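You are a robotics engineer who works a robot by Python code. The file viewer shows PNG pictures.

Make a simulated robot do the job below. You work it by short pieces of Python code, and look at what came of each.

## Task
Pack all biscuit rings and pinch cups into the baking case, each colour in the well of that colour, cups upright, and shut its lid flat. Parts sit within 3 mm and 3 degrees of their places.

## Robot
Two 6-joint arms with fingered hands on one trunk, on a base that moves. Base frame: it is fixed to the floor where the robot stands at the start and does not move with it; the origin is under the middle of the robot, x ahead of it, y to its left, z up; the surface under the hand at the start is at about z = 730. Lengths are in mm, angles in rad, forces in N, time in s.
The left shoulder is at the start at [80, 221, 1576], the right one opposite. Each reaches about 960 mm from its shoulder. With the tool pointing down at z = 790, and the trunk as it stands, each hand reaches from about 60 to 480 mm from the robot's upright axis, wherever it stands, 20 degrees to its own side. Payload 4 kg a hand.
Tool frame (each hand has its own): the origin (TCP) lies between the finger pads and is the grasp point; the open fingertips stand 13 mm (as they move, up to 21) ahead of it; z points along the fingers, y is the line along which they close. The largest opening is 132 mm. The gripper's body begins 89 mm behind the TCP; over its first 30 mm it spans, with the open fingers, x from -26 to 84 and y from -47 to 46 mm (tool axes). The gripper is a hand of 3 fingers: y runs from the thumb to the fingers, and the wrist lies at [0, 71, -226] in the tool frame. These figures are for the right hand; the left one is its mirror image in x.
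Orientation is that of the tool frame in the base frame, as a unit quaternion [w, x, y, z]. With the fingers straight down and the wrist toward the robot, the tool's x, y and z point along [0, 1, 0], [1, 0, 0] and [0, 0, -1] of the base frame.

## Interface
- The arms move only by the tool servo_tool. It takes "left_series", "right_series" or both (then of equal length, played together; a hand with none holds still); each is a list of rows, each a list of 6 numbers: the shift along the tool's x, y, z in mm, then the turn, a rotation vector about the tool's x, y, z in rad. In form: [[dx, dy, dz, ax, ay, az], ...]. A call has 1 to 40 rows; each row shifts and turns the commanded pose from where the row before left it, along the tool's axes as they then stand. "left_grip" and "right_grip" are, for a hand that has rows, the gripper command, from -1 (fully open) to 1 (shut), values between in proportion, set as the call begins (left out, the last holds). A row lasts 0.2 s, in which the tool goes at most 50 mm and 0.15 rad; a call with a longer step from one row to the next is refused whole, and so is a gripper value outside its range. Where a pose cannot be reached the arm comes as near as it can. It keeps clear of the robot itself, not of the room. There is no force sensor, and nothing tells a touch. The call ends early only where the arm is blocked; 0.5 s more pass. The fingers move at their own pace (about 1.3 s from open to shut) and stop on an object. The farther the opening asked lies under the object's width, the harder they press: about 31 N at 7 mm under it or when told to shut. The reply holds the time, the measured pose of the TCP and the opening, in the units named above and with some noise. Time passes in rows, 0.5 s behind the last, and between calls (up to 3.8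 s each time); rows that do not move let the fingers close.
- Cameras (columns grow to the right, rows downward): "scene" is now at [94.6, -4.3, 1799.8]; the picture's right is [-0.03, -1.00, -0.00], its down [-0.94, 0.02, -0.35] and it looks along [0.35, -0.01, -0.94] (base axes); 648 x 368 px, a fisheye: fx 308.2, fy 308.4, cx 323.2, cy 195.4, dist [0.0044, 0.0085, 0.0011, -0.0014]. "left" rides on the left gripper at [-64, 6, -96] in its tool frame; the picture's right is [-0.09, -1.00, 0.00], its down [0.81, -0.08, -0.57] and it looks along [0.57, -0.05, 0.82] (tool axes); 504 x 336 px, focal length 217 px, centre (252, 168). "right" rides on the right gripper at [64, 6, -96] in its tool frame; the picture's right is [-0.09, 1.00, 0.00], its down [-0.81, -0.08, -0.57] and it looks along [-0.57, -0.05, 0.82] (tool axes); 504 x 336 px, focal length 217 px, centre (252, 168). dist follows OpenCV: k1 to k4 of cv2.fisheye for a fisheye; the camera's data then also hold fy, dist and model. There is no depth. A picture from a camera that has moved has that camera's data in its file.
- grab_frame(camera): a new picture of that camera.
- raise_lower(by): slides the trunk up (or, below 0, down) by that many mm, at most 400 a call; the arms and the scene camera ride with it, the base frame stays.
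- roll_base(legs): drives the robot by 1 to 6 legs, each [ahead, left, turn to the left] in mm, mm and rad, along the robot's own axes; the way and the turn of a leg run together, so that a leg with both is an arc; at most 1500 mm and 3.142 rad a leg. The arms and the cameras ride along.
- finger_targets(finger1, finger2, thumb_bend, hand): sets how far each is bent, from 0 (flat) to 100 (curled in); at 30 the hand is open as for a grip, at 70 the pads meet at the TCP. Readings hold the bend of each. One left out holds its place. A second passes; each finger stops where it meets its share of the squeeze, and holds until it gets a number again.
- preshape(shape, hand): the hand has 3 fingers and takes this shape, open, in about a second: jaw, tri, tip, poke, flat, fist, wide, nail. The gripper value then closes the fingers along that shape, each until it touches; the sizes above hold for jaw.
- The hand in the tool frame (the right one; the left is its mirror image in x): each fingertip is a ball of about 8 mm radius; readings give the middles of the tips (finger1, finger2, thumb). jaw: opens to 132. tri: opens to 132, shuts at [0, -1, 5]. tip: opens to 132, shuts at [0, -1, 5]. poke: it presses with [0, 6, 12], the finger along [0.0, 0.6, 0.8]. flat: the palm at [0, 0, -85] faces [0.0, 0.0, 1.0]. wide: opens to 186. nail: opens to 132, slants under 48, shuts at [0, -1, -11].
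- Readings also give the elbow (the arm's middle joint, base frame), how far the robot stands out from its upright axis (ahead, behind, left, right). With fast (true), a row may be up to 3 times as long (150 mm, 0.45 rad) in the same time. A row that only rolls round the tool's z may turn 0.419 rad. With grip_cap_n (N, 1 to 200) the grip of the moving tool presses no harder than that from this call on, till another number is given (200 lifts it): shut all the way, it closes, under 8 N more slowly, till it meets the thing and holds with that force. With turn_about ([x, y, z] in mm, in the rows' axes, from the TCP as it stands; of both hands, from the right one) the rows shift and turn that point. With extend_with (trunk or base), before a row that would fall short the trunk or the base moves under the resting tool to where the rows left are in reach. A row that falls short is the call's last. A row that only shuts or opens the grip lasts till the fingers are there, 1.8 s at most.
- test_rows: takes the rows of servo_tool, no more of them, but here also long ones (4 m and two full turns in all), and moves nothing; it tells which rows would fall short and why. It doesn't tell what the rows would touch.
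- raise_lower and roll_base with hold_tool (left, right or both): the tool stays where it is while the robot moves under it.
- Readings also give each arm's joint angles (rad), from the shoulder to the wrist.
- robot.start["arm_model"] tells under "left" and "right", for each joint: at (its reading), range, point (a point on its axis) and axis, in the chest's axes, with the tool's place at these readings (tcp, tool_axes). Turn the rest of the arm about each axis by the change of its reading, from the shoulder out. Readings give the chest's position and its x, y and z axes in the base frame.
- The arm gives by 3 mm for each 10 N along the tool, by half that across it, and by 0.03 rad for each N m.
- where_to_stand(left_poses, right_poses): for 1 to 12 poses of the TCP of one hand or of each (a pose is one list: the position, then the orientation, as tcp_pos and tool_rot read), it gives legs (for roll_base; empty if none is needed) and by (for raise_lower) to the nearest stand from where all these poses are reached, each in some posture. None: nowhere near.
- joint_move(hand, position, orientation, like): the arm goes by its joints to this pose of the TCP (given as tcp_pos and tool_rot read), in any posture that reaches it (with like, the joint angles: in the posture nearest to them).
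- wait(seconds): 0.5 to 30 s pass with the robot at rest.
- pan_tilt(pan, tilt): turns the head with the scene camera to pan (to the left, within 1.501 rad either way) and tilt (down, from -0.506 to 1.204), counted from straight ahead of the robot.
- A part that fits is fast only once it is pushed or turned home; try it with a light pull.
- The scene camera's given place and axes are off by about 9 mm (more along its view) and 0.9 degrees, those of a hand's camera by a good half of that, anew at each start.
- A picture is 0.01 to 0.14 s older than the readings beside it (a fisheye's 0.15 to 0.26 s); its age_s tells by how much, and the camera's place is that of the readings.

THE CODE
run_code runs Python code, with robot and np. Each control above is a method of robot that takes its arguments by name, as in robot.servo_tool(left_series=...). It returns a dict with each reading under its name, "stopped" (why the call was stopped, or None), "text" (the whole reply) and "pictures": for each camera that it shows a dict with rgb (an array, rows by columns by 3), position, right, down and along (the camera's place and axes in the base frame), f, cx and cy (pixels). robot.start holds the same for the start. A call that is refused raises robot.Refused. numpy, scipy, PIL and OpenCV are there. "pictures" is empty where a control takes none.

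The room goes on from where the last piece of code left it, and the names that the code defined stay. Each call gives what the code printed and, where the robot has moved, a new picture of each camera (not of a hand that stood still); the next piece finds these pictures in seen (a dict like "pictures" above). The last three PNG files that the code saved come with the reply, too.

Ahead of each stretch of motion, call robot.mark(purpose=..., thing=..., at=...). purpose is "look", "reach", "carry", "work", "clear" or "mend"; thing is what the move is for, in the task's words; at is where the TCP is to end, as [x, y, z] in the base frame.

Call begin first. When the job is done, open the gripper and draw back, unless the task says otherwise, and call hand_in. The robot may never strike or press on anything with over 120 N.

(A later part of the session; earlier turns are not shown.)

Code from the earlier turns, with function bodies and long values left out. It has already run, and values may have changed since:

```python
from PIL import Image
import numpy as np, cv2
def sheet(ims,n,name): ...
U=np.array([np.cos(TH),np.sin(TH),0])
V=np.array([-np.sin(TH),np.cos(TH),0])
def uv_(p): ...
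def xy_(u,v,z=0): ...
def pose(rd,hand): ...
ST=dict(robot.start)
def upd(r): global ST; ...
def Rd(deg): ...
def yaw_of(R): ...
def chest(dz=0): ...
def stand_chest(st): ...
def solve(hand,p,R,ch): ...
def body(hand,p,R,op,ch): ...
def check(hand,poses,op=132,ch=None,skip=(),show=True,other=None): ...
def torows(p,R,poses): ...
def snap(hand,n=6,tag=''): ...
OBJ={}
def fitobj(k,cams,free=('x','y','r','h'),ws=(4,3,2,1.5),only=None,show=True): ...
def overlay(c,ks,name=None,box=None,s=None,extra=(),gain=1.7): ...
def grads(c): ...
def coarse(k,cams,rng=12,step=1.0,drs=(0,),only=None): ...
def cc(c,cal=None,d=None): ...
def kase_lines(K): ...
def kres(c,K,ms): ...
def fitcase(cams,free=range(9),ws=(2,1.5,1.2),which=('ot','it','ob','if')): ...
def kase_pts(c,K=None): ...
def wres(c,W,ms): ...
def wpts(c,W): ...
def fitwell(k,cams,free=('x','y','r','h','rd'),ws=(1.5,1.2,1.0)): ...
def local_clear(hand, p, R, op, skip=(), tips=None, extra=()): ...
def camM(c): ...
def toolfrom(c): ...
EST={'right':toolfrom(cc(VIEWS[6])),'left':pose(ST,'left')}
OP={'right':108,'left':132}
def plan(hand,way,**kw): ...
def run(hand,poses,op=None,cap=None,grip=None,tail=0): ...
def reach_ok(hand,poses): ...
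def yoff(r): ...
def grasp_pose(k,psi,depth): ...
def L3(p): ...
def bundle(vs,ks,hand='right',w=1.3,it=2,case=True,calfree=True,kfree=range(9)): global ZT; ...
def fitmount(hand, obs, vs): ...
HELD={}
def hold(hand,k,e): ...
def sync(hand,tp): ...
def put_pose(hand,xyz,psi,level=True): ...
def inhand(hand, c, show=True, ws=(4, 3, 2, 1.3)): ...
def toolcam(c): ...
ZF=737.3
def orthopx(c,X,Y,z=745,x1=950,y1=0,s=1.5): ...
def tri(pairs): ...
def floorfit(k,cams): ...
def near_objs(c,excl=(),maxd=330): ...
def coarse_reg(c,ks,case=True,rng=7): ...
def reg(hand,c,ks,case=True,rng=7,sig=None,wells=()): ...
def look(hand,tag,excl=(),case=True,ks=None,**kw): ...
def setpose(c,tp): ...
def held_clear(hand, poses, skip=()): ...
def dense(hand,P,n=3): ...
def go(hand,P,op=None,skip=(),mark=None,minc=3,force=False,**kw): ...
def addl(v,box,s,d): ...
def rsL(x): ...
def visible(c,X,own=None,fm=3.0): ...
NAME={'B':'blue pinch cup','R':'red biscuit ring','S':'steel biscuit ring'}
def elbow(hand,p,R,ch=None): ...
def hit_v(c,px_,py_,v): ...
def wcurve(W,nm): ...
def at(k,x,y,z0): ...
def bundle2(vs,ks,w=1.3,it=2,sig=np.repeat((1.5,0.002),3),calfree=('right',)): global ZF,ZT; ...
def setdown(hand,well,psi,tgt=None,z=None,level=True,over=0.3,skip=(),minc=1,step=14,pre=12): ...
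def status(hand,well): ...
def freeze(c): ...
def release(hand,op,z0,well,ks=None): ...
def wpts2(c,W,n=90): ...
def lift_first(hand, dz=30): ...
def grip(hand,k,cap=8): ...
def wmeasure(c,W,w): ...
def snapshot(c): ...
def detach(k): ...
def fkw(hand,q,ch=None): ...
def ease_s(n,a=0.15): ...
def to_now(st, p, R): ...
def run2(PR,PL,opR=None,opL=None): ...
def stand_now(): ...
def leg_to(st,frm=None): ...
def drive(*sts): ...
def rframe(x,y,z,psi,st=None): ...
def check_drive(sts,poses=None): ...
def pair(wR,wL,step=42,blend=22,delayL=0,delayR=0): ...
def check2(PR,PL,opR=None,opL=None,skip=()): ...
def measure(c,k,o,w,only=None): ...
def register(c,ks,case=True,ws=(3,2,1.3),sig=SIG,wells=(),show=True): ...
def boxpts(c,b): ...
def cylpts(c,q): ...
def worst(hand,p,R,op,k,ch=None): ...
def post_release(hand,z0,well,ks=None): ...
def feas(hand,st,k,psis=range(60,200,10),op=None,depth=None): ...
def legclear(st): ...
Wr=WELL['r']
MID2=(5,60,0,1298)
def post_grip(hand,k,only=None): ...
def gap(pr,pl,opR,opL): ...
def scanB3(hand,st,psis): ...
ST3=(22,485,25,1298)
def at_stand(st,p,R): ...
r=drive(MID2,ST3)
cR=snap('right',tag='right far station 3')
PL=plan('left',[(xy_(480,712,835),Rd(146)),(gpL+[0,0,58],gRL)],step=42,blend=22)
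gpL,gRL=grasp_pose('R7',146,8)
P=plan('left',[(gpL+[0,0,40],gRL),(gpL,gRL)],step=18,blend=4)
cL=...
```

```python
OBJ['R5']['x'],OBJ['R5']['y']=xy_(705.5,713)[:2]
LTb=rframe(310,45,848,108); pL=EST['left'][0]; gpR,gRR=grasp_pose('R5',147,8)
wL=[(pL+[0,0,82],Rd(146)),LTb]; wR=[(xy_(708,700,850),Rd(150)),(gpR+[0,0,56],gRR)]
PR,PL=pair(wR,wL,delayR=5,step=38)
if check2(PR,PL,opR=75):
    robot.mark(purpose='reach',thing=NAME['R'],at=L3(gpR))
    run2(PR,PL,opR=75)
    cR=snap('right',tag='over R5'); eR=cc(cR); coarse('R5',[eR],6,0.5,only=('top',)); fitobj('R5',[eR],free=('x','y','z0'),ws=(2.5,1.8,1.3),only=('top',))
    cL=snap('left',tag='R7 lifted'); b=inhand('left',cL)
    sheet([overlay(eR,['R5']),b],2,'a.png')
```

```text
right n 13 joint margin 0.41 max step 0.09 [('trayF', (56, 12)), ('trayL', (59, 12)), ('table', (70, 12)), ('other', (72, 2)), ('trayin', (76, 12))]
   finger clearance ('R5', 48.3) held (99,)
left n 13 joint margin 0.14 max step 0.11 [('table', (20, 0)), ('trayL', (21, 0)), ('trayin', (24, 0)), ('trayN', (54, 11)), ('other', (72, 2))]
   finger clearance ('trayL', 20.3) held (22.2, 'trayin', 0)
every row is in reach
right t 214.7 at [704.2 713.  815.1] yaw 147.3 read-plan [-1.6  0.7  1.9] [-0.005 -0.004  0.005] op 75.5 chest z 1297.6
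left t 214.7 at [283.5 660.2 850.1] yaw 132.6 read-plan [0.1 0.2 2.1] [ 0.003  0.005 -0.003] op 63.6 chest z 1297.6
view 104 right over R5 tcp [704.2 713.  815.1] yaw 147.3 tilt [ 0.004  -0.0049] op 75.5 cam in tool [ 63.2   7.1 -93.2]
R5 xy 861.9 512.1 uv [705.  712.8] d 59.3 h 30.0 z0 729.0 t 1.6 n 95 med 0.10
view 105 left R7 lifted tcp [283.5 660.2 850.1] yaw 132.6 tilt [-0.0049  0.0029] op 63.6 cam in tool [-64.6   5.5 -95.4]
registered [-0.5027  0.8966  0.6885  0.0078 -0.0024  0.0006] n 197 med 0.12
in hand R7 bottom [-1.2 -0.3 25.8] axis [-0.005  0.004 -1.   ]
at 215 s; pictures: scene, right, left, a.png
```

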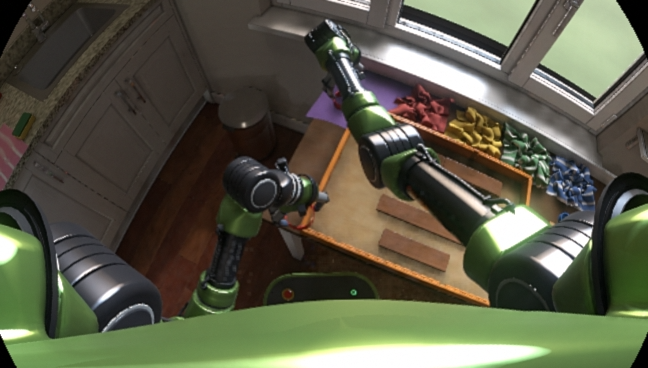

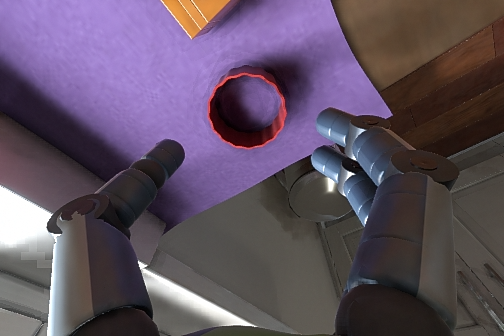

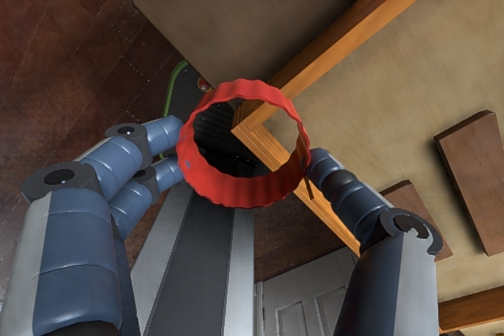

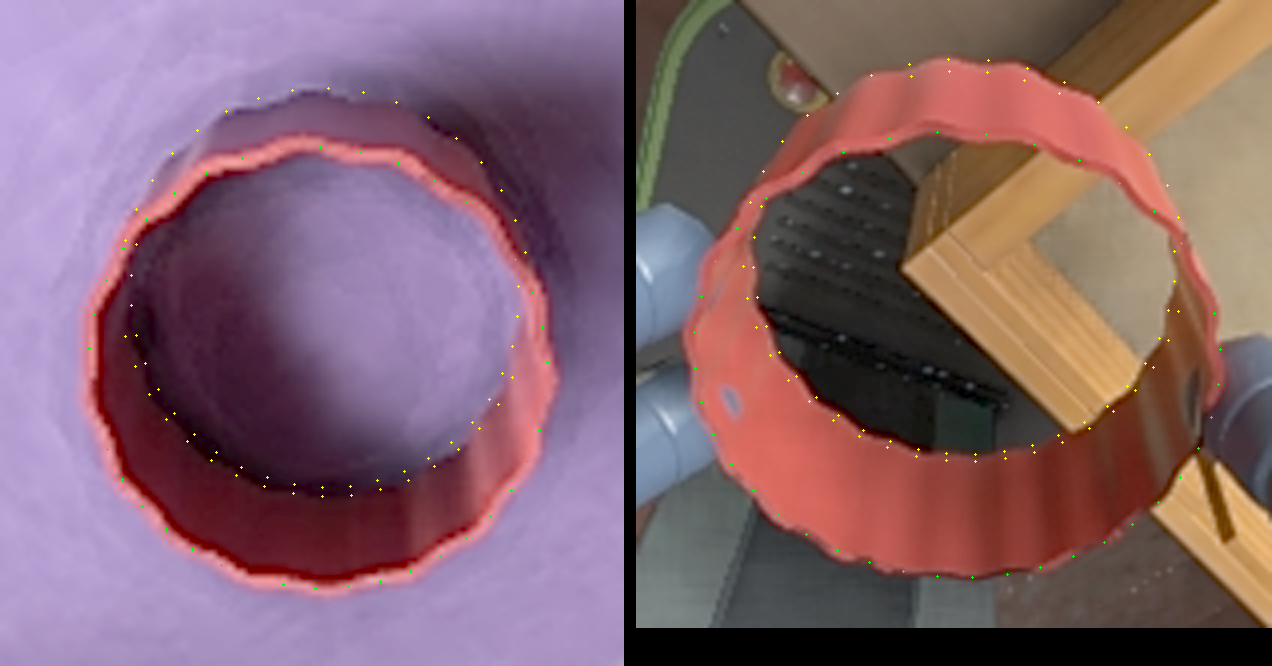

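```python
EST['right']=toolfrom(eR); gpR,gRR=grasp_pose('R5',147,8)
P=plan('right',[(gpR+[0,0,40],gRR),(gpR,gRR)],step=18,blend=4)
if go('right',P,skip=('R5',),mark=('reach',NAME['R'],gpR)):
    cR=snap('right',tag='around R5'); eR=setpose(cR,EST['right']); coarse('R5',[eR],5,0.5,only=('top',)); fitobj('R5',[eR],free=('x','y','z0'),ws=(2.5,1.8,1.3),only=('top',))
    off=EST['right'][1].T@(grasp_pose('R5',147,8)[0]-EST['right'][0]); print('off',off.round(1))
    if np.abs(off[:2]).max()<2 and abs(off[2])<2.5:
        run('right',[],grip=1.0,cap=9,tail=1); cR,eR=post_grip('right','R5',only=('top',))
    overlay(eR,['R5'],name='a.png')
```

```text
right n 5 joint margin 0.55 max step 0.07 [('table', (13, 4)), ('trayF', (44, 4)), ('trayL', (48, 4)), ('trayin', (49, 4)), ('other', (92, 0))]
   finger clearance ('trayF', 44.0) held clearance (99,)
every row is in reach
right t 216.4 at [706.3 710.3 757.6] yaw 146.9 read-plan [ 0.3 -2.4  1.6] [ 0.004  0.006 -0.002] op 75.5 chest z 1297.6
view 106 right around R5 tcp [706.3 710.3 757.6] yaw 146.9 tilt [-0.0059  0.0042] op 75.5 cam in tool [ 62.8   8.3 -94.7]
R5 xy 862.3 512.0 uv [705.4 712.8] d 59.3 h 30.0 z0 728.7 t 1.6 n 123 med 0.12
off [-0.3 -0.3  0.3]
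right t 218.0 at [706.8 710.1 757.4] yaw 146.9 read-plan [ 0.8 -2.7  1.4] [ 0.004  0.006 -0.002] op 53.2 chest z 1297.6
   tips [[12.4, 35.3, 5.2], [-11.4, 35.3, 5.3], [-0.1, -34.3, 4.4]] op 53.2
view 107 right R5 gripped tcp [706.8 710.1 757.4] yaw 146.9 tilt [-0.0059  0.0042] op 53.2 cam in tool [ 62.9   8.4 -94.7]
R5 xy 861.9 512.4 uv [704.9 713.1] d 59.3 h 30.0 z0 729.3 t 1.6 n 106 med 0.14
held R5 bottom in tool [-0.2  0.7 26.7] axis [-0.  0. -1.]
at 218 s; pictures: scene, right, a.png
```

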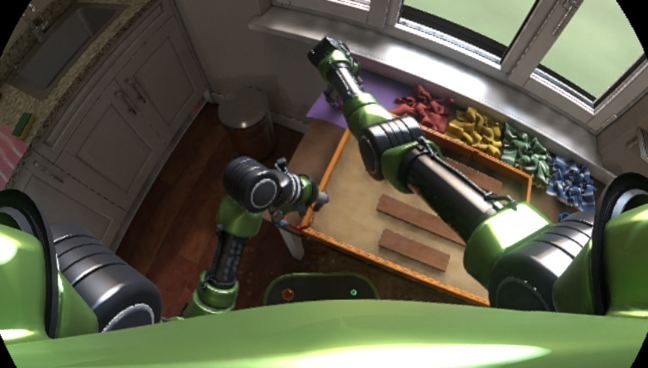

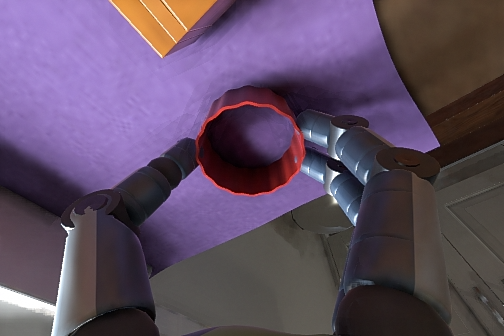

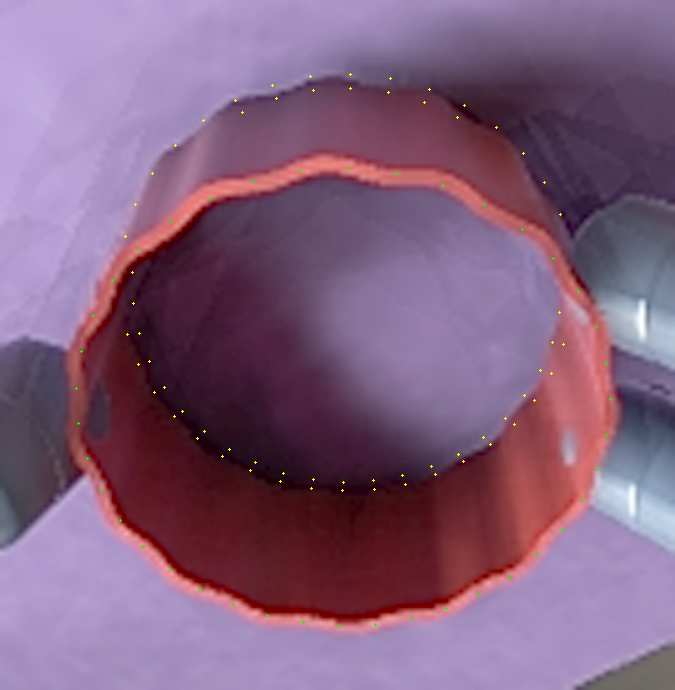

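```python
def okpsi(hand,st,u,v,zs,psis=range(20,190,10),mg=0.1):
    ch=stand_chest(st); out=[]
    for ps in psis:
        m=min(solve(hand,xy_(u,v,z),Rd(ps),ch)[1] for z in zs)
        if m>mg: out.append(ps)
    return '%d..%d'%(out[0],out[-1])+('' if len(out)==(out[-1]-out[0])//10+1 else str(out)) if out else '-'
for st0 in ((52,-316.6,-12.1),(55,-316.6,-5),(52,-290,-12)):
  for dz in (0,120,160,200):
    st=st0+(1298+dz,); print(st)
    for hand in ('right','left'):
        print('  ',hand,{n:okpsi(hand,st,u,v,zs) for n,(u,v,zs) in dict(red=(645.8,-486.4,(762,830)),blue=(538.8,-485,(780,830)),R2=(362,-632,(757,830)),R1=(614.5,-327.6,(757,830)),knob=(360,-199,(760,830)),lidon=(646,-486,(805,840))).items()})
    print('   B3',scanB3('left',st,range(60,120,10)))
```

```text
170', 'blue': '90..170', 'R2': '70..180[70, 80, 90, 100, 110, 120, 130, 140, 150, 180]', 'R1': '120..180', 'knob': '130..180', 'lidon': '70..170'}
   left {'red': '80..180[80, 90, 100, 110, 120, 130, 160, 170, 180]', 'blue': '20..180[20, 30, 40, 50, 60, 70, 80, 90, 100, 110, 120, 150, 160, 170, 180]', 'R2': '20..180[20, 30, 40, 50, 60, 70, 80, 90, 120, 130, 140, 150, 160, 170, 180]', 'R1': '50..180[50, 60, 70, 80, 90, 100, 110, 120, 130, 140, 170, 180]', 'knob': '70..180[70, 80, 90, 100, 110, 120, 130, 140, 170, 180]', 'lidon': '50..180[50, 60, 70, 80, 90, 100, 110, 120, 130, 160, 170, 180]'}
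   B3 [(60, 0.03, 16, 30, 12), (70, 0.11, 17, 25, 19), (80, 0.21, 17, 21, 27), (90, 0.31, 14, 19, 36), (100, 0.41, 12, 16, 39), (110, 0.52, 10, 11, 30)]
(52, -316.6, -12.1, 1458)
   right {'red': '120..170', 'blue': '70..170', 'R2': '60..180[60, 70, 80, 90, 100, 110, 120, 130, 140, 150, 180]', 'R1': '150..180', 'knob': '120..180', 'lidon': '90..170'}
   left {'red': '110..180[110, 120, 130, 160, 170, 180]', 'blue': '20..180[20, 30, 40, 50, 60, 70, 80, 90, 100, 110, 120, 150, 160, 170, 180]', 'R2': '30..180[30, 40, 50, 60, 70, 80, 90, 100, 120, 130, 140, 150, 160, 170, 180]', 'R1': '30..180[30, 40, 50, 60, 70, 80, 90, 100, 110, 120, 130, 140, 170, 180]', 'knob': '60..180[60, 70, 80, 90, 100, 110, 120, 130, 140, 170, 180]', 'lidon': '70..180[70, 80, 90, 100, 110, 120, 130, 160, 170, 180]'}
   B3 [(60, 0.13, 33, 45, 12), (70, 0.21, 30, 39, 19), (80, 0.3, 26, 35, 27), (90, 0.4, 23, 30, 36), (100, 0.51, 20, 23, 39), (110, 0.61, 18, 18, 30)]
(52, -316.6, -12.1, 1498)
   right {'red': '160..170', 'blue': '50..170', 'R2': '50..180[50, 60, 70, 80, 90, 100, 110, 120, 130, 140, 150, 180]', 'R1': '-', 'knob': '100..180', 'lidon': '120..170'}
   left {'red': '-', 'blue': '50..180[50, 60, 70, 80, 90, 100, 110, 120, 150, 160, 170, 180]', 'R2': '70..150[70, 80, 90, 100, 120, 130, 140, 150]', 'R1': '60..180[60, 70, 80, 90, 100, 110, 120, 130, 140, 170, 180]', 'knob': '40..180[40, 50, 60, 70, 80, 90, 100, 110, 120, 130, 140, 170, 180]', 'lidon': '100..180[100, 110, 120, 130, 150, 160, 170, 180]'}
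   B3 [(60, 0.24, 35, 65, 12), (70, 0.32, 38, 57, 19), (80, 0.41, 40, 47, 27), (90, 0.5, 35, 38, 36), (100, 0.6, 31, 31, 39), (110, 0.71, 25, 25, 30)]
(55, -316.6, -5, 1298)
   right {'red': '100..170', 'blue': '110..170', 'R2': '90..180[90, 100, 110, 120, 130, 140, 180]', 'R1': '120..180', 'knob': '160..180', 'lidon': '100..170'}
   left {'red': '40..180[40, 50, 60, 70, 80, 90, 100, 110, 120, 130, 160, 170, 180]', 'blue': '50..180[50, 60, 70, 80, 90, 100, 110, 120, 150, 160, 170, 180]', 'R2': '20..180[20, 30, 40, 50, 60, 70, 80, 90, 130, 140, 150, 160, 170, 180]', 'R1': '70..180[70, 80, 90, 100, 110, 120, 130, 140, 170, 180]', 'knob': '90..100', 'lidon': '40..180[40, 50, 60, 70, 80, 90, 100, 110, 120, 160, 170, 180]'}
   B3 [(70, -0.1, 0, -17, 19), (80, -0.01, 5, -17, 27), (90, 0.09, 7, -14, 36), (100, 0.19, 6, -15, 39), (110, 0.29, 4, -16, 30)]
(55, -316.6, -5, 1418)
   right {'red': '70..170', 'blue': '90..170', 'R2': '70..180[70, 80, 90, 100, 110, 120, 130, 140, 150, 170, 180]', 'R1': '90..180', 'knob': '140..180', 'lidon': '70..170'}
   left {'red': '100..180[100, 110, 120, 130, 160, 170, 180]', 'blue': '20..180[20, 30, 40, 50, 60, 70, 80, 90, 100, 110, 120, 150, 160, 170, 180]', 'R2': '30..180[30, 40, 50, 60, 70, 80, 90, 100, 130, 140, 150, 160, 170, 180]', 'R1': '40..180[40, 50, 60, 70, 80, 90, 100, 110, 120, 130, 140, 170, 180]', 'knob': '60..180[60, 70, 80, 90, 100, 110, 120, 130, 140, 170, 180]', 'lidon': '70..180[70, 80, 90, 100, 110, 120, 130, 160, 170, 180]'}
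   B3 [(60, 0.07, 24, 33, 12), (70, 0.16, 24, 28, 19), (80, 0.25, 21, 24, 27), (90, 0.35, 19, 22, 36), (100, 0.45, 16, 17, 39), (110, 0.56, 14, 12, 30)]
(55, -316.6, -5, 1458)
   right {'red': '90..170', 'blue': '80..170', 'R2': '60..180[60, 70, 80, 90, 100, 110, 120, 130, 140, 150, 170, 180]', 'R1': '120..180', 'knob': '130..180', 'lidon': '60..170'}
   left {'red': '-', 'blue': '40..180[40, 50, 60, 70, 80, 90, 100, 110, 120, 150, 160, 170, 180]', 'R2': '50..170[50, 60, 70, 80, 90, 100, 130, 140, 150, 160, 170]', 'R1': '50..180[50, 60, 70, 80, 90, 100, 110, 120, 130, 140, 170, 180]', 'knob': '50..180[50, 60, 70, 80, 90, 100, 110, 120, 130, 140, 170, 180]', 'lidon': '100..180[100, 110, 120, 130, 160, 170, 180]'}
   B3 [(60, 0.17, 35, 50, 12), (70, 0.25, 35, 43, 19), (80, 0.34, 31, 38, 27), (90, 0.44, 28, 32, 36), (100, 0.54, 25, 24, 39), (110, 0.65, 22, 19, 30)]
(55, -316.6, -5, 1498)
   right {'red': '120..170', 'blue': '60..170', 'R2': '50..180[50, 60, 70, 80, 90, 100, 110, 120, 130, 140, 150, 170, 180]', 'R1': '150..180', 'knob': '110..180', 'lidon': '90..170'}
   left {'red': '-', 'blue': '70..180[70, 80, 90, 100, 110, 120, 150, 160, 170, 180]', 'R2': '100..130[100, 120, 130]', 'R1': '80..180[80, 90, 100, 110, 120, 130, 140, 170, 180]', 'knob': '40..180[40, 50, 60, 70, 80, 90, 100, 110, 120, 130, 140, 170, 180]', 'lidon': '-'}
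   B3 [(70, 0.35, 38, 60, 19), (80, 0.45, 40, 50, 27), (90, 0.54, 39, 41, 36), (100, 0.64, 35, 33, 39), (110, 0.75, 27, 27, 30)]
(52, -290, -12, 1298)
   right {'red': '90..170', 'blue': '110..170', 'R2': '90..180[90, 100, 110, 120, 130, 140, 170, 180]', 'R1': '110..180', 'knob': '160..180', 'lidon': '100..170'}
   left {'red': '40..180[40, 50, 60, 70, 80, 90, 100, 110, 120, 160, 170, 180]', 'blue': '50..180[50, 60, 70, 80, 90, 100, 110, 150, 160, 170, 180]', 'R2': '20..180[20, 30, 40, 50, 60, 70, 80, 90, 130, 140, 150, 160, 170, 180]', 'R1': '70..180[70, 80, 90, 100, 110, 120, 130, 170, 180]', 'knob': '80..80', 'lidon': '40..180[40, 50, 60, 70, 80, 90, 100, 110, 120, 160, 170, 180]'}
   B3 [(70, -0.11, 4, -20, 19), (80, -0.01, 9, -20, 27), (90, 0.09, 9, -16, 36), (100, 0.19, 8, -17, 39), (110, 0.29, 7, -17, 30)]
(52, -290, -12, 1418)
   right {'red': '90..170', 'blue': '80..170', 'R2': '70..180[70, 80, 90, 100, 110, 120, 130, 140, 170, 180]', 'R1': '110..180', 'knob': '130..180', 'lidon': '60..170'}
   left {'red': '90..180[90, 100, 110, 120, 130, 150, 160, 170, 180]', 'blue': '20..180[20, 30, 40, 50, 60, 70, 80, 90, 100, 110, 120, 150, 160, 170, 180]', 'R2': '30..180[30, 40, 50, 60, 70, 80, 90, 120, 130, 140, 150, 160, 170, 180]', 'R1': '40..180[40, 50, 60, 70, 80, 90, 100, 110, 120, 130, 140, 170, 180]', 'knob': '60..180[60, 70, 80, 90, 100, 110, 120, 130, 140, 160, 170, 180]', 'lidon': '60..180[60, 70, 80, 90, 100, 110, 120, 130, 150, 160, 170, 180]'}
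   B3 [(60, 0.06, 21, 29, 12), (70, 0.15, 23, 24, 19), (80, 0.25, 21, 21, 27), (90, 0.35, 19, 19, 36), (100, 0.45, 17, 16, 39), (110, 0.56, 15, 11, 30)]
(52, -290, -12, 1458)
   right {'red': '110..170', 'blue': '70..170', 'R2': '60..180[60, 70, 80, 90, 100, 110, 120, 130, 140, 150, 170, 180]', 'R1': '140..180', 'knob': '120..180', 'lidon': '90..170'}
   left {'red': '130..150[130, 150]', 'blue': '30..180[30, 40, 50, 60, 70, 80, 90, 100, 110, 120, 150, 160, 170, 180]', 'R2': '50..160[50, 60, 70, 80, 90, 100, 120, 130, 140, 150, 160]', 'R1': '30..180[30, 40, 50, 60, 70, 80, 90, 100, 110, 120, 130, 140, 170, 180]', 'knob': '50..180[50, 60, 70, 80, 90, 100, 110, 120, 130, 140, 160, 170, 180]', 'lidon': '90..180[90, 100, 110, 120, 130, 150, 160, 170, 180]'}
   B3 [(60, 0.16, 35, 44, 12), (70, 0.25, 33, 38, 19), (80, 0.34, 30, 34, 27), (90, 0.44, 27, 30, 36), (100, 0.54, 25, 23, 39), (110, 0.65, 22, 18, 30)]
(52, -290, -12, 1498)
   right {'red': '150..170', 'blue': '50..170', 'R2': '50..180[50, 60, 70, 80, 90, 100, 110, 120, 130, 140, 150, 170, 180]', 'R1': '170..180', 'knob': '110..180', 'lidon': '110..170'}
   left {'red': '-', 'blue': '60..180[60, 70, 80, 90, 100, 110, 120, 150, 160, 170, 180]', 'R2': '-', 'R1': '70..180[70, 80, 90, 100, 110, 120, 130, 140, 160, 170, 180]', 'knob': '40..180[40, 50, 60, 70, 80, 90, 100, 110, 120, 130, 140, 160, 170, 180]', 'lidon': '120..150[120, 130, 150]'}
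   B3 [(60, 0.27, 35, 64, 12), (70, 0.35, 38, 56, 19), (80, 0.44, 40, 47, 27), (90, 0.54, 38, 38, 36), (100, 0.64, 34, 30, 39), (110, 0.75, 27, 25, 30)]
at 218 s; pictures: none, as the robot has not moved
```

```python
def sim_drive(sts,poses,dz):
    keep=list(ST['chest position']); ST['chest position']=[keep[0],keep[1],keep[2]+dz]
    try: check_drive(sts,{h:(p+[0,0,dz],R) for h,(p,R) in poses.items()})
    finally: ST['chest position']=keep
STF=(53,-318,-8,1425)
for mid in (MID2,(15,60,3,1425),(20,80,6,1425)):
    print(mid); sim_drive([mid,STF],EST,127)
for h in ('right','left'):
    p,R=at_stand(STF,*EST[h]); print(h,uv_(p),yaw_of(R))
st=STF
for hand in ('right','left'):
    print('  ',hand,{n:okpsi(hand,st,u,v,zs) for n,(u,v,zs) in dict(red=(645.8,-486.4,(762,830)),blue=(538.8,-485,(780,830)),R2=(362,-632,(757,830)),R1=(614.5,-327.6,(757,830)),knob=(360,-199,(760,830)),lidon=(646,-486,(805,840))).items()})
print('   B3',scanB3('left',st,range(60,120,10)))
for ps in (120,124,128,132,136):
    p,R=put_pose('left',[Wr['x'],Wr['y'],ZF],ps); print(ps,round(solve('left',p,R,stand_chest(STF))[1],2),local_clear('left',p,R,74,('R7','R3','R5','R6','R4'))[:2])
```

```text
(5, 60, 0, 1298)
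drive right [('ledge', 38), ('board', 51), ('trayF', 70), ('trayR', 71)]
drive left [('redtool', 93), ('yeltool', 115), ('block', 162), ('trayR', 163)]
base u max 53
(15, 60, 3, 1425)
drive right [('ledge', 32), ('board', 44), ('trayF', 70), ('trayR', 72)]
drive left [('redtool', 87), ('yeltool', 108), ('block', 161), ('trayR', 163)]
base u max 53
(20, 80, 6, 1425)
drive right [('ledge', 24), ('board', 37), ('trayF', 70), ('trayR', 72)]
drive left [('redtool', 83), ('yeltool', 102), ('block', 159), ('trayR', 163)]
base u max 54
right [ 749.3 -500.9  883.4] 114.20000000000002
left [ 366.2 -316.6  975.4] 99.99999999999999
   right {'red': '80..170', 'blue': '90..170', 'R2': '70..180[70, 80, 90, 100, 110, 120, 130, 140, 150, 170, 180]', 'R1': '110..180', 'knob': '130..180', 'lidon': '60..170'}
   left {'red': '90..180[90, 100, 110, 120, 130, 160, 170, 180]', 'blue': '20..180[20, 30, 40, 50, 60, 70, 80, 90, 100, 110, 120, 150, 160, 170, 180]', 'R2': '20..180[20, 30, 40, 50, 60, 70, 80, 90, 100, 130, 140, 150, 160, 170, 180]', 'R1': '40..180[40, 50, 60, 70, 80, 90, 100, 110, 120, 130, 140, 170, 180]', 'knob': '60..180[60, 70, 80, 90, 100, 110, 120, 130, 140, 170, 180]', 'lidon': '70..180[70, 80, 90, 100, 110, 120, 130, 160, 170, 180]'}
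   B3 [(60, 0.07, 23, 35, 12), (70, 0.15, 23, 29, 19), (80, 0.25, 21, 25, 27), (90, 0.35, 18, 23, 36), (100, 0.45, 16, 18, 39), (110, 0.56, 14, 13, 30)]
120 0.55 [('lside', -0.3), ('rside', 4.1)]
124 0.43 [('lside', 1.1), ('rside', 6.1)]
128 0.31 [('lside', 2.7), ('rside', 8.2)]
132 0.18 [('lside', 4.6), ('rside', 10.6)]
136 0.05 [('lside', 6.7), ('B1', 10.6)]
at 218 s; pictures: none, as the robot has not moved
```

```python
robot.mark(purpose='carry',thing=NAME['R'],at=L3([Wr['x'],Wr['y'],ZF+27]))
r=upd(robot.raise_lower(by=127)); print(r['stopped'],stand_now(),ST['clock'])
for h in ('right','left'): EST[h]=pose(ST,h); sync(h,EST[h]); print(h,uv_(EST[h][0]),yaw_of(EST[h][1]))
cR=snap('right',tag='R5 lifted'); a=inhand('right',cR); Image.fromarray(a).save('a.png')
check_drive([MID2,STF])
```

```text
None (np.float64(21.0), np.float64(489.1), 24.8, 1425.4) 220.2
right [708.1 714.3 882.5] 146.9049749963252
left [282.8 659.8 976.6] 132.6164820916421
view 108 right R5 lifted tcp [708.1 714.3 882.5] yaw 146.9 tilt [-0.0059  0.0042] op 52.9 cam in tool [ 65.6   6.5 -97.6]
registered [ 0.0217 -1.0188 -0.4895 -0.0065  0.0044  0.0031] n 193 med 0.12
in hand R5 bottom [-0.4 -0.  26.9] axis [-0.006  0.009 -1.   ]
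drive right [('ledge', 34), ('board', 47), ('trayF', 70), ('trayR', 71)]
drive left [('redtool', 93), ('yeltool', 116), ('block', 164), ('trayR', 165)]
base u max 53
at 220 s; pictures: scene, right, left, a.png
```

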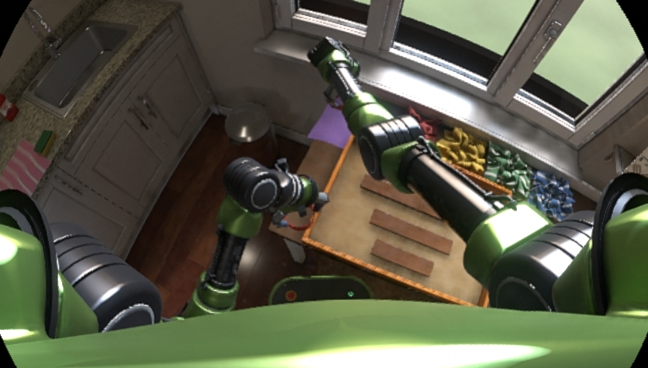

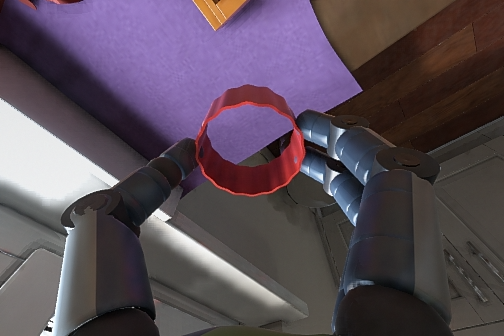

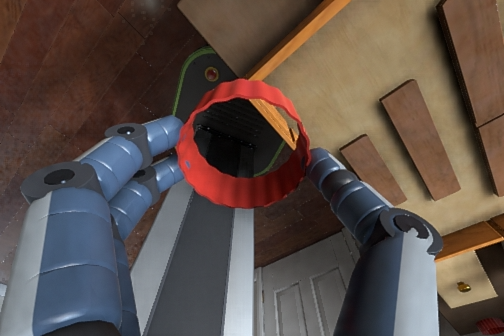

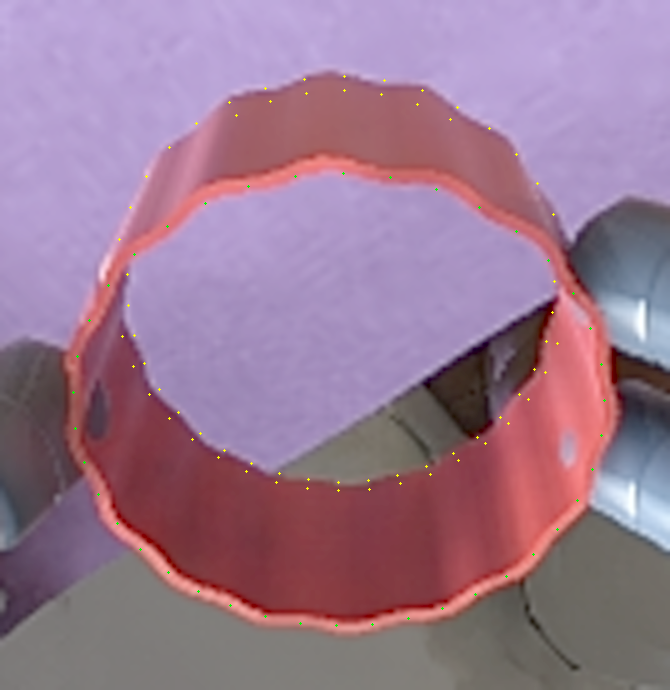

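```python
MID3=(-10,60,-1,1425); check_drive([MID3,STF])
r=drive(MID3,STF); print(r['stopped'])
cR,eR=look('right','right back at case 3',wells=tuple('brs'),rng=10)
cL=snap('left',tag='left back at case 3')
overlay(eR,['S1','R3','R1'],name='a.png',box=(0,0,504,336),s=2);
```

```text
drive right [('ledge', 35), ('board', 47), ('trayR', 70), ('trayF', 70)]
drive left [('redtool', 99), ('yeltool', 124), ('block', 165), ('trayR', 165)]
base u max 53
legs [[-119.83 -417.     -0.45]
 [  92.52 -372.12   -0.12]] -> stand (np.float64(57.7), np.float64(-316.5), -8.0, 1424.6) t 225.1
right [ 752.5 -498.1  884. ] yaw 114.1
left [ 368.7 -312.8  976.1] yaw 100.0
None
view 109 right right back at case 3 tcp [ 752.5 -498.1  884. ] yaw 114.1 tilt [-0.0061  0.0015] op 52.5 cam in tool [ 64.    6.8 -96.4]
registered [ 0.3111  0.9839  1.342   0.0007 -0.0001 -0.001 ] n 612 med 0.14
   tool [ 752.8 -495.6  884.1] minus reading [0.9 2.3 0.1] tilt [-0.0071 -0.0006]
view 110 left left back at case 3 tcp [ 368.7 -312.8  976.1] yaw 100.0 tilt [-0.0038  0.0042] op 63.6 cam in tool [-64.8   7.7 -95.2]
at 225 s; pictures: scene, right, left, a.png
```

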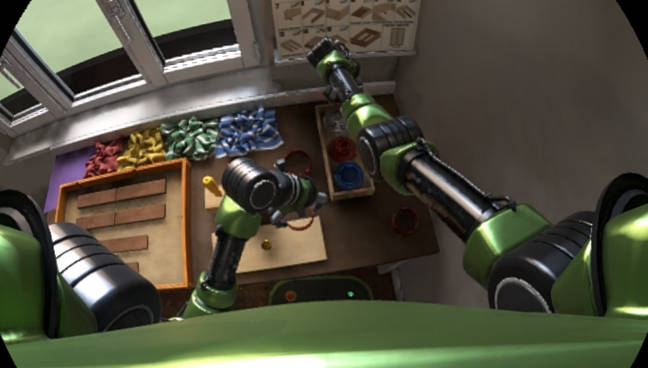

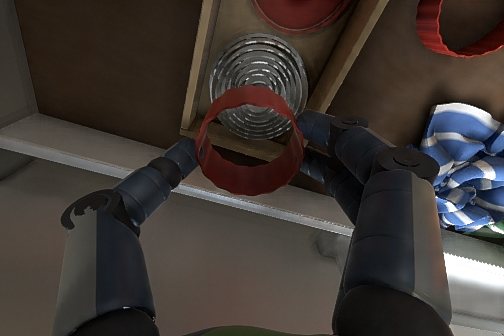

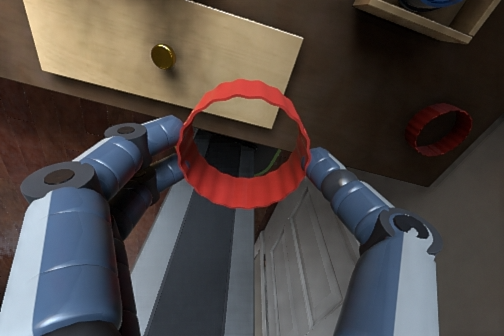

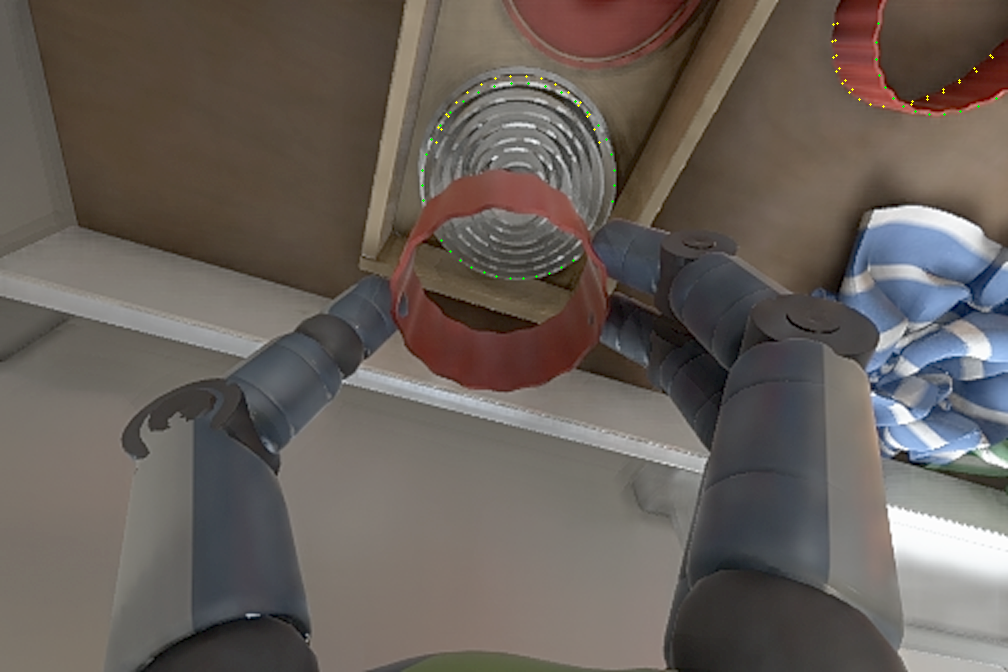

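```python
HELD['right']['b']=np.array([-0.3,0.3,26.8]); HELD['right']['ax']=np.array([-0.003,0.005,-1.]); sync('right',EST['right'])
fp,fR=put_pose('right',[Wr['x'],Wr['y'],ZF+38],130)
P=plan('right',[(fp+[0,0,22],fR),(fp,fR)],step=36,blend=15)
if go('right',P,mark=('carry',NAME['R'],fp-[0,0,38])):
    cR,eR=look('right','R5 over R3',wells=tuple('brs')); status('right','r')
    overlay(eR,['R5','R3','R6'],name='a.png')
```

```text
right n 7 joint margin 0.67 max step 0.16 [('ledge', (42, 0)), ('board', (55, 0)), ('table', (59, 6)), ('other', (59, 6)), ('board2', (91, 0))]
   finger clearance ('R3', 24.1) held clearance (7.9, 'R4', 20)
every row is in reach
right t 227.0 at [ 646.4 -490.4  800.7] yaw 129.8 read-plan [-0.3 -3.4 -1.3] [ 0.002  0.002 -0.004] op 52.5 chest z 1424.7
view 111 right R5 over R3 tcp [ 646.4 -490.4  800.7] yaw 129.8 tilt [-0.0017  0.0078] op 52.5 cam in tool [ 65.3   6.9 -97.1]
registered [ 0.3015  0.4528  1.4559  0.0021 -0.0005 -0.    ] n 1143 med 0.13
   tool [ 644.7 -488.9  801.1] minus reading [-1.2  1.9  0.4] tilt [-0.0014  0.0064]
    R5 off well (u,v,z) [-1.1 -1.9 37.1] axis [ 0.002 -0.001  1.   ]
at 227 s; pictures: scene, right, a.png
```

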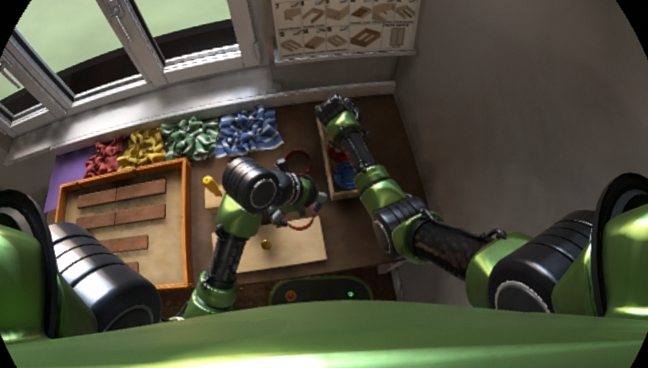

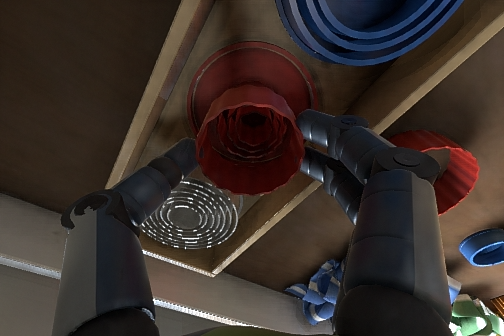

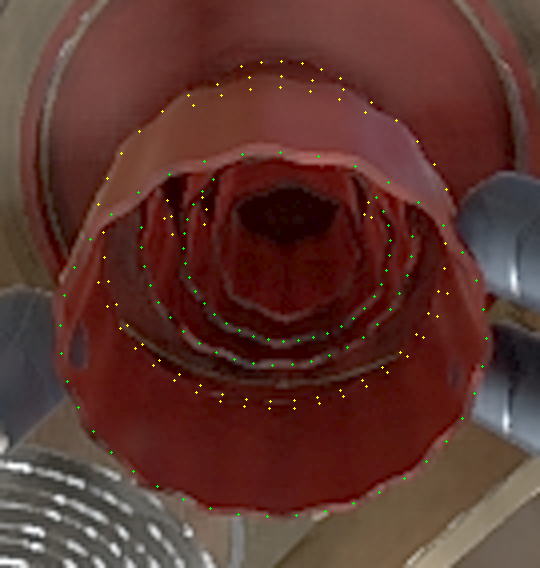

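```python
tgt=np.array([Wr['x'],Wr['y']])+(-0.2*V)[:2]
if setdown('right','r',130,tgt=tgt,skip=('R4','R6','R3'),pre=5,over=0.4,step=12):
    cR,eR=look('right','R5 down',wells=tuple('brs'),excl=('R4','R6','R3')); status('right','r'); print(ST['right_fingertips'])
    overlay(eR,['R5','R3','R6','R4'],name='a.png')
```

```text
right n 5 joint margin 0.80 max step 0.04 [('table', (20, 4)), ('other', (57, 4)), ('ledge', (146, 0)), ('rwall', (146, 4)), ('cloth', (163, 4))]
   finger clearance ('lside', 8.5) held clearance (25.9, 'rside', 0)
every row is in reach
right t 228.4 at [ 647.1 -487.7  764.1] yaw 130.1 read-plan [ 1.2 -0.8  0.5] [ 0.006 -0.007  0.002] op 52.5 chest z 1424.8
view 112 right R5 down tcp [ 647.1 -487.7  764.1] yaw 130.1 tilt [0.0075 0.012 ] op 52.5 cam in tool [ 64.3   6.  -96.3]
registered [-0.1286  0.1937  0.5131  0.0015  0.0002  0.0008] n 936 med 0.15
   tool [ 646.3 -487.   764.3] minus reading [-0.6  0.9  0.2] tilt [0.0063 0.0104]
    R5 off well (u,v,z) [0.6 0.2 0.3] axis [-0.006 -0.005  1.   ]
[[12.4, 35.3, 5.2], [-11.4, 35.3, 5.3], [-0.1, -34.3, 4.4]]
at 228 s; pictures: scene, right, a.png
```

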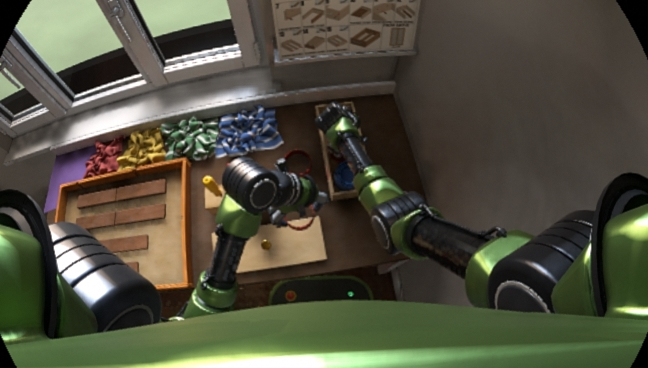

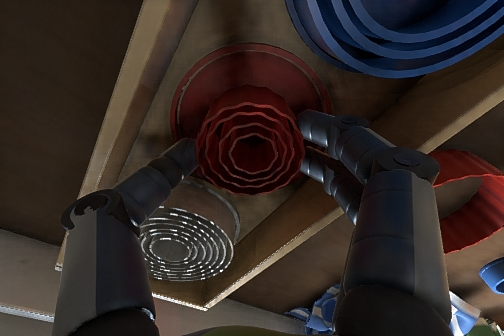

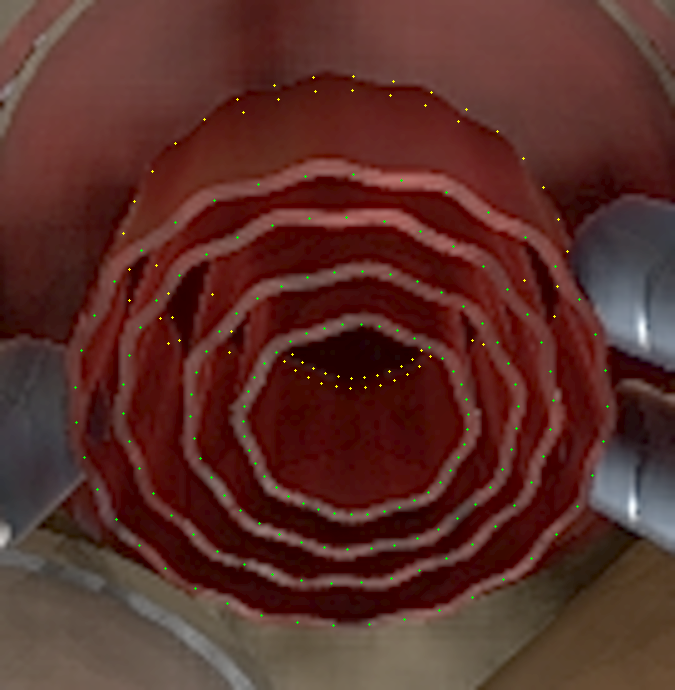

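```python
cR,eR=release('right',66,ZF,'r')
HELD['left']['b']=np.array([-1.1,0.0,26.0]); HELD['left']['ax']=np.array([-0.002,0.002,-1.]); EST['left']=(pose(ST,'left')[0]+[0,1.0,-2.0],pose(ST,'left')[1]); sync('left',EST['left'])
fpL,fRL=put_pose('left',[Wr['x'],Wr['y'],ZF+39],130); gp,gR=grasp_pose('R2',122,7); pR=EST['right'][0]
wR=[(pR+[0,0,50],Rd(130)),(xy_(520,-570,835),Rd(126)),(gp+[0,0,56],gR)]
wL=[(xy_(520,-400,900),Rd(115)),(fpL+[0,0,25],fRL),(fpL,fRL)]
PR,PL=pair(wR,wL,delayL=3); ok=check2(PR,PL,opR=70,skip=('R5','R3','R6','R4'))
print(robot.test_rows(right_series=torows(*EST['right'],PR+[(gp,gR)]))['text'].split('\n')[0], elbow('right',gp,gR))
```

```text
right t 229.5 at [ 647.2 -489.3  763.5] yaw 130.1 read-plan [ 0.3 -2.4 -0.8] [ 0.002 -0.001 -0.003] op 65.5 chest z 1424.7
view 113 right R5 released tcp [ 647.2 -489.3  763.5] yaw 130.1 tilt [0.0075 0.012 ] op 65.5 cam in tool [ 63.3   8.  -96.6]
registered [-1.2671 -0.6031  0.5726  0.0016 -0.0009  0.001 ] n 1252 med 0.14
   tool [ 646.  -487.6  763.5] minus reading [-0.8  1.9  0. ] tilt [0.0068 0.0099]
R5 xy 503.1 -634.0 uv [ 646.7 -486.7] d 59.3 h 30.0 z0 737.2 t 1.6 n 122 med 0.13
   >> R5 off well (u,v) [ 0.9 -0.3] tips [[12.5, 39.7, 5.1], [-12.3, 40.1, 5.0], [0.8, -41.9, 3.8]]
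right n 16 joint margin 0.54 max step 0.12 [('table', (25, 0)), ('other', (33, 7)), ('rwall', (56, 15)), ('ledge', (145, 2)), ('cloth', (162, 0))]
   finger clearance ('lside', 5.6) held (99,)
left n 16 joint margin 0.15 max step 0.19 [('other', (33, 7)), ('table', (59, 15)), ('ledge', (120, 14)), ('redtool', (120, 6)), ('block', (144, 7))]
   finger clearance ('lside', 22.3) held (21.8, 'rside', 47)
every row is in reach
every row is in reach (array([ -36., -220., -359.]), array([-0.01, -0.4 ,  1.84, -0.61, -1.05, -2.04]))
at 230 s; pictures: scene, right
```

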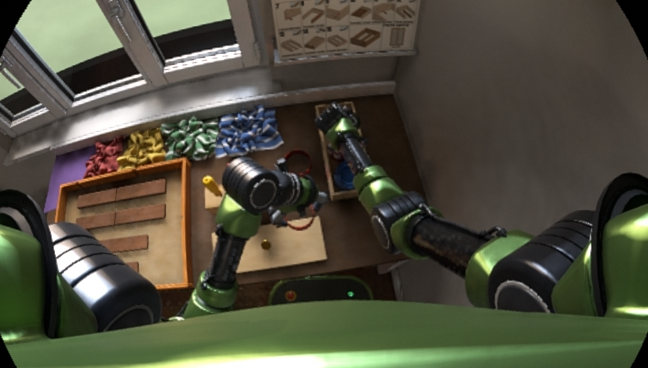

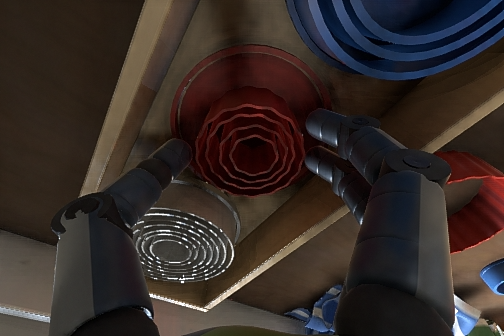

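```python
PR,PL=pair(wR,wL,delayL=5)
if check2(PR,PL,skip=('R5','R3','R6','R4')):
    robot.mark(purpose='carry',thing=NAME['R'],at=L3(fpL-[0,0,39]))
    run2(PR,PL)
    cR,eR=look('right','over R2',wells=()); snapshot(cR)
    cL,eL=look('left','R7 over R5',wells=tuple('brs')); snapshot(cL); status('left','r')
    sheet([overlay(eR,['R2']),overlay(eL,['R7','R5','R3'])],2,'a.png')
```

```text
right n 18 joint margin 0.54 max step 0.11 [('table', (24, 0)), ('other', (45, 9)), ('rwall', (56, 17)), ('ledge', (146, 2)), ('cloth', (162, 0))]
   finger clearance ('lside', 6.6) held (99,)
left n 18 joint margin 0.15 max step 0.19 [('other', (45, 9)), ('table', (59, 17)), ('ledge', (120, 16)), ('redtool', (120, 8)), ('block', (144, 9))]
   finger clearance ('lside', 22.3) held (21.8, 'rside', 53)
every row is in reach
right t 234.4 at [ 363.  -631.3  815.5] yaw 121.8 read-plan [0.9 0.8 2. ] [-0.001  0.004 -0.003] op 65.6 chest z 1425.4
left t 234.4 at [ 644.2 -487.8  803.9] yaw 129.8 read-plan [-0.9 -0.4  1.7] [-0.    -0.001 -0.004] op 63.5 chest z 1425.4
view 114 right over R2 tcp [ 363.  -631.3  815.5] yaw 121.8 tilt [-0.004  -0.0006] op 65.6 cam in tool [ 63.5   7.9 -94.6]
registered [-1.0994  0.049  -1.0222  0.0027 -0.0011  0.0008] n 725 med 0.14
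   tool [ 361.8 -629.7  815.4] minus reading [-0.8  1.8 -0.1] tilt [-0.0027 -0.0011]
view 115 left R7 over R5 tcp [ 644.2 -487.8  803.9] yaw 129.8 tilt [0.0015 0.0024] op 63.5 cam in tool [-65.2   5.5 -96.4]
registered [-0.3386  0.3527  2.8748  0.0006  0.0002 -0.0023] n 1142 med 0.19
   tool [ 643.5 -486.7  801.6] minus reading [-0.3  1.2 -2.3] tilt [-0.0006  0.0023]
    R7 off well (u,v,z) [-1.4  0.5 38.4] axis [0.002 0.    1.   ]
at 234 s; pictures: scene, right, left, a.png
```

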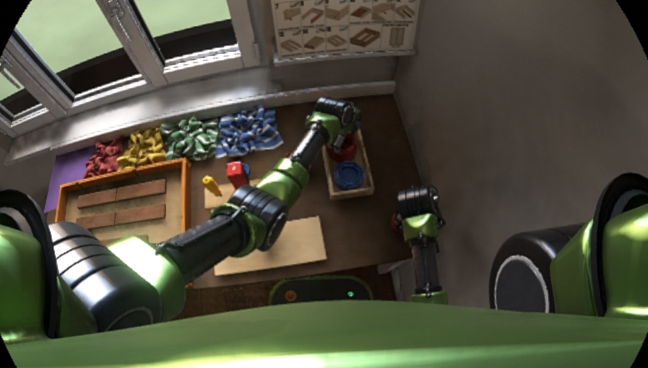

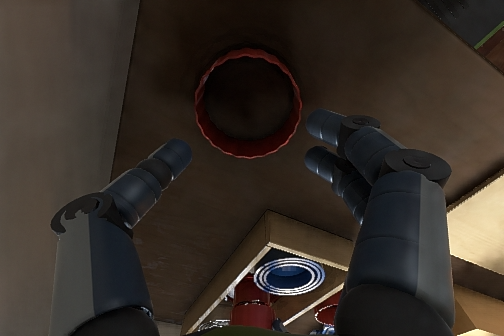

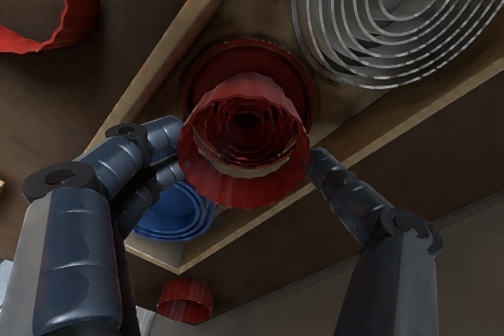

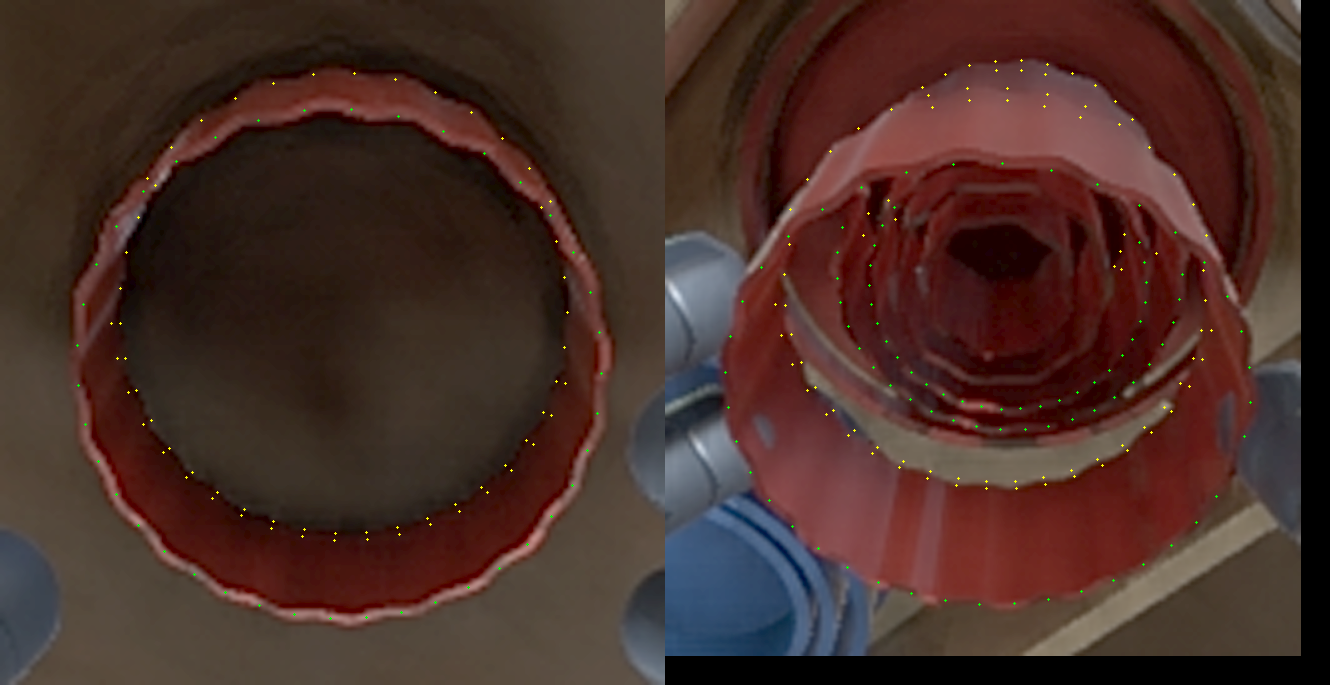

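```python
tgt=np.array([Wr['x'],Wr['y']])+(0.4*U)[:2]
fp,fR=put_pose('left',[tgt[0],tgt[1],ZF-0.4],130.5); gp,gR=grasp_pose('R2',122,7)
PR,PL=pair([(gp+[0,0,45],gR),(gp,gR)],[(fp+[0,0,34],fR),(fp,fR)],step=14,blend=3)
if check2(PR,PL,opR=96,skip=('R5','R3','R6','R4','R2')):
    robot.mark(purpose='carry',thing=NAME['R'],at=L3(fp))
    run2(PR,PL,opR=96)
    cL,eL=look('left','R7 down',wells=tuple('brs'),excl=('R5','R3','R6','R4')); status('left','r'); print(ST['left_fingertips'])
    cR,eR=look('right','around R2',wells=()); print('right off grasp',(EST['right'][1].T@(gp-EST['right'][0])).round(1))
    sheet([overlay(eR,['R2']),overlay(eL,['R7','R5','R3'])],2,'a.png')
```

```text
right n 7 joint margin 0.55 max step 0.03 [('table', (14, 6)), ('rwall', (52, 6)), ('other', (176, 0)), ('lid', (193, 6)), ('knob', (352, 6))]
   finger clearance ('rwall', 51.8) held (99,)
left n 7 joint margin 0.19 max step 0.04 [('table', (20, 6)), ('ledge', (124, 0)), ('redtool', (127, 4)), ('board', (154, 0)), ('cloth', (162, 6))]
   finger clearance ('lside', 5.6) held (21.7, 'lside', 0)
every row is in reach
right t 236.2 at [ 363.5 -634.6  756.1] yaw 121.8 read-plan [ 0.5 -2.5 -1.4] [-0.     0.002 -0.003] op 95.6 chest z 1425.5
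left t 236.2 at [ 646.9 -488.7  765.2] yaw 130.8 read-plan [ 1.1 -1.8  2.4] [0.003 0.004 0.006] op 63.5 chest z 1425.5
view 116 left R7 down tcp [ 646.9 -488.7  765.2] yaw 130.8 tilt [-0.0033  0.0054] op 63.5 cam in tool [-64.5   5.5 -97.7]
registered [-0.9574  0.1498  3.1177 -0.0006 -0.0012 -0.0051] n 752 med 0.29
   tool [ 645.7 -487.3  763.6] minus reading [-0.8  1.6 -1.6] tilt [-0.0004  0.0069]
    R7 off well (u,v,z) [ 0.7 -0.   0.4] axis [ 0.001 -0.004  1.   ]
[[-12.1, 41.1, 5.4], [12.0, 40.2, 5.9], [0.2, -39.6, 3.1]]
view 117 right around R2 tcp [ 363.5 -634.6  756.1] yaw 121.8 tilt [-0.002  -0.0003] op 95.6 cam in tool [ 63.4   7.1 -96.3]
registered [ 0.3693 -0.6521  0.6527 -0.0011 -0.0003 -0.0024] n 366 med 0.16
   tool [ 362.6 -632.2  755.9] minus reading [-0.3  2.6 -0.2] tilt [ 0.0004 -0.002 ]
right off grasp [ 0.2  0.  -1.6]
at 236 s; pictures: scene, right, left, a.png
```

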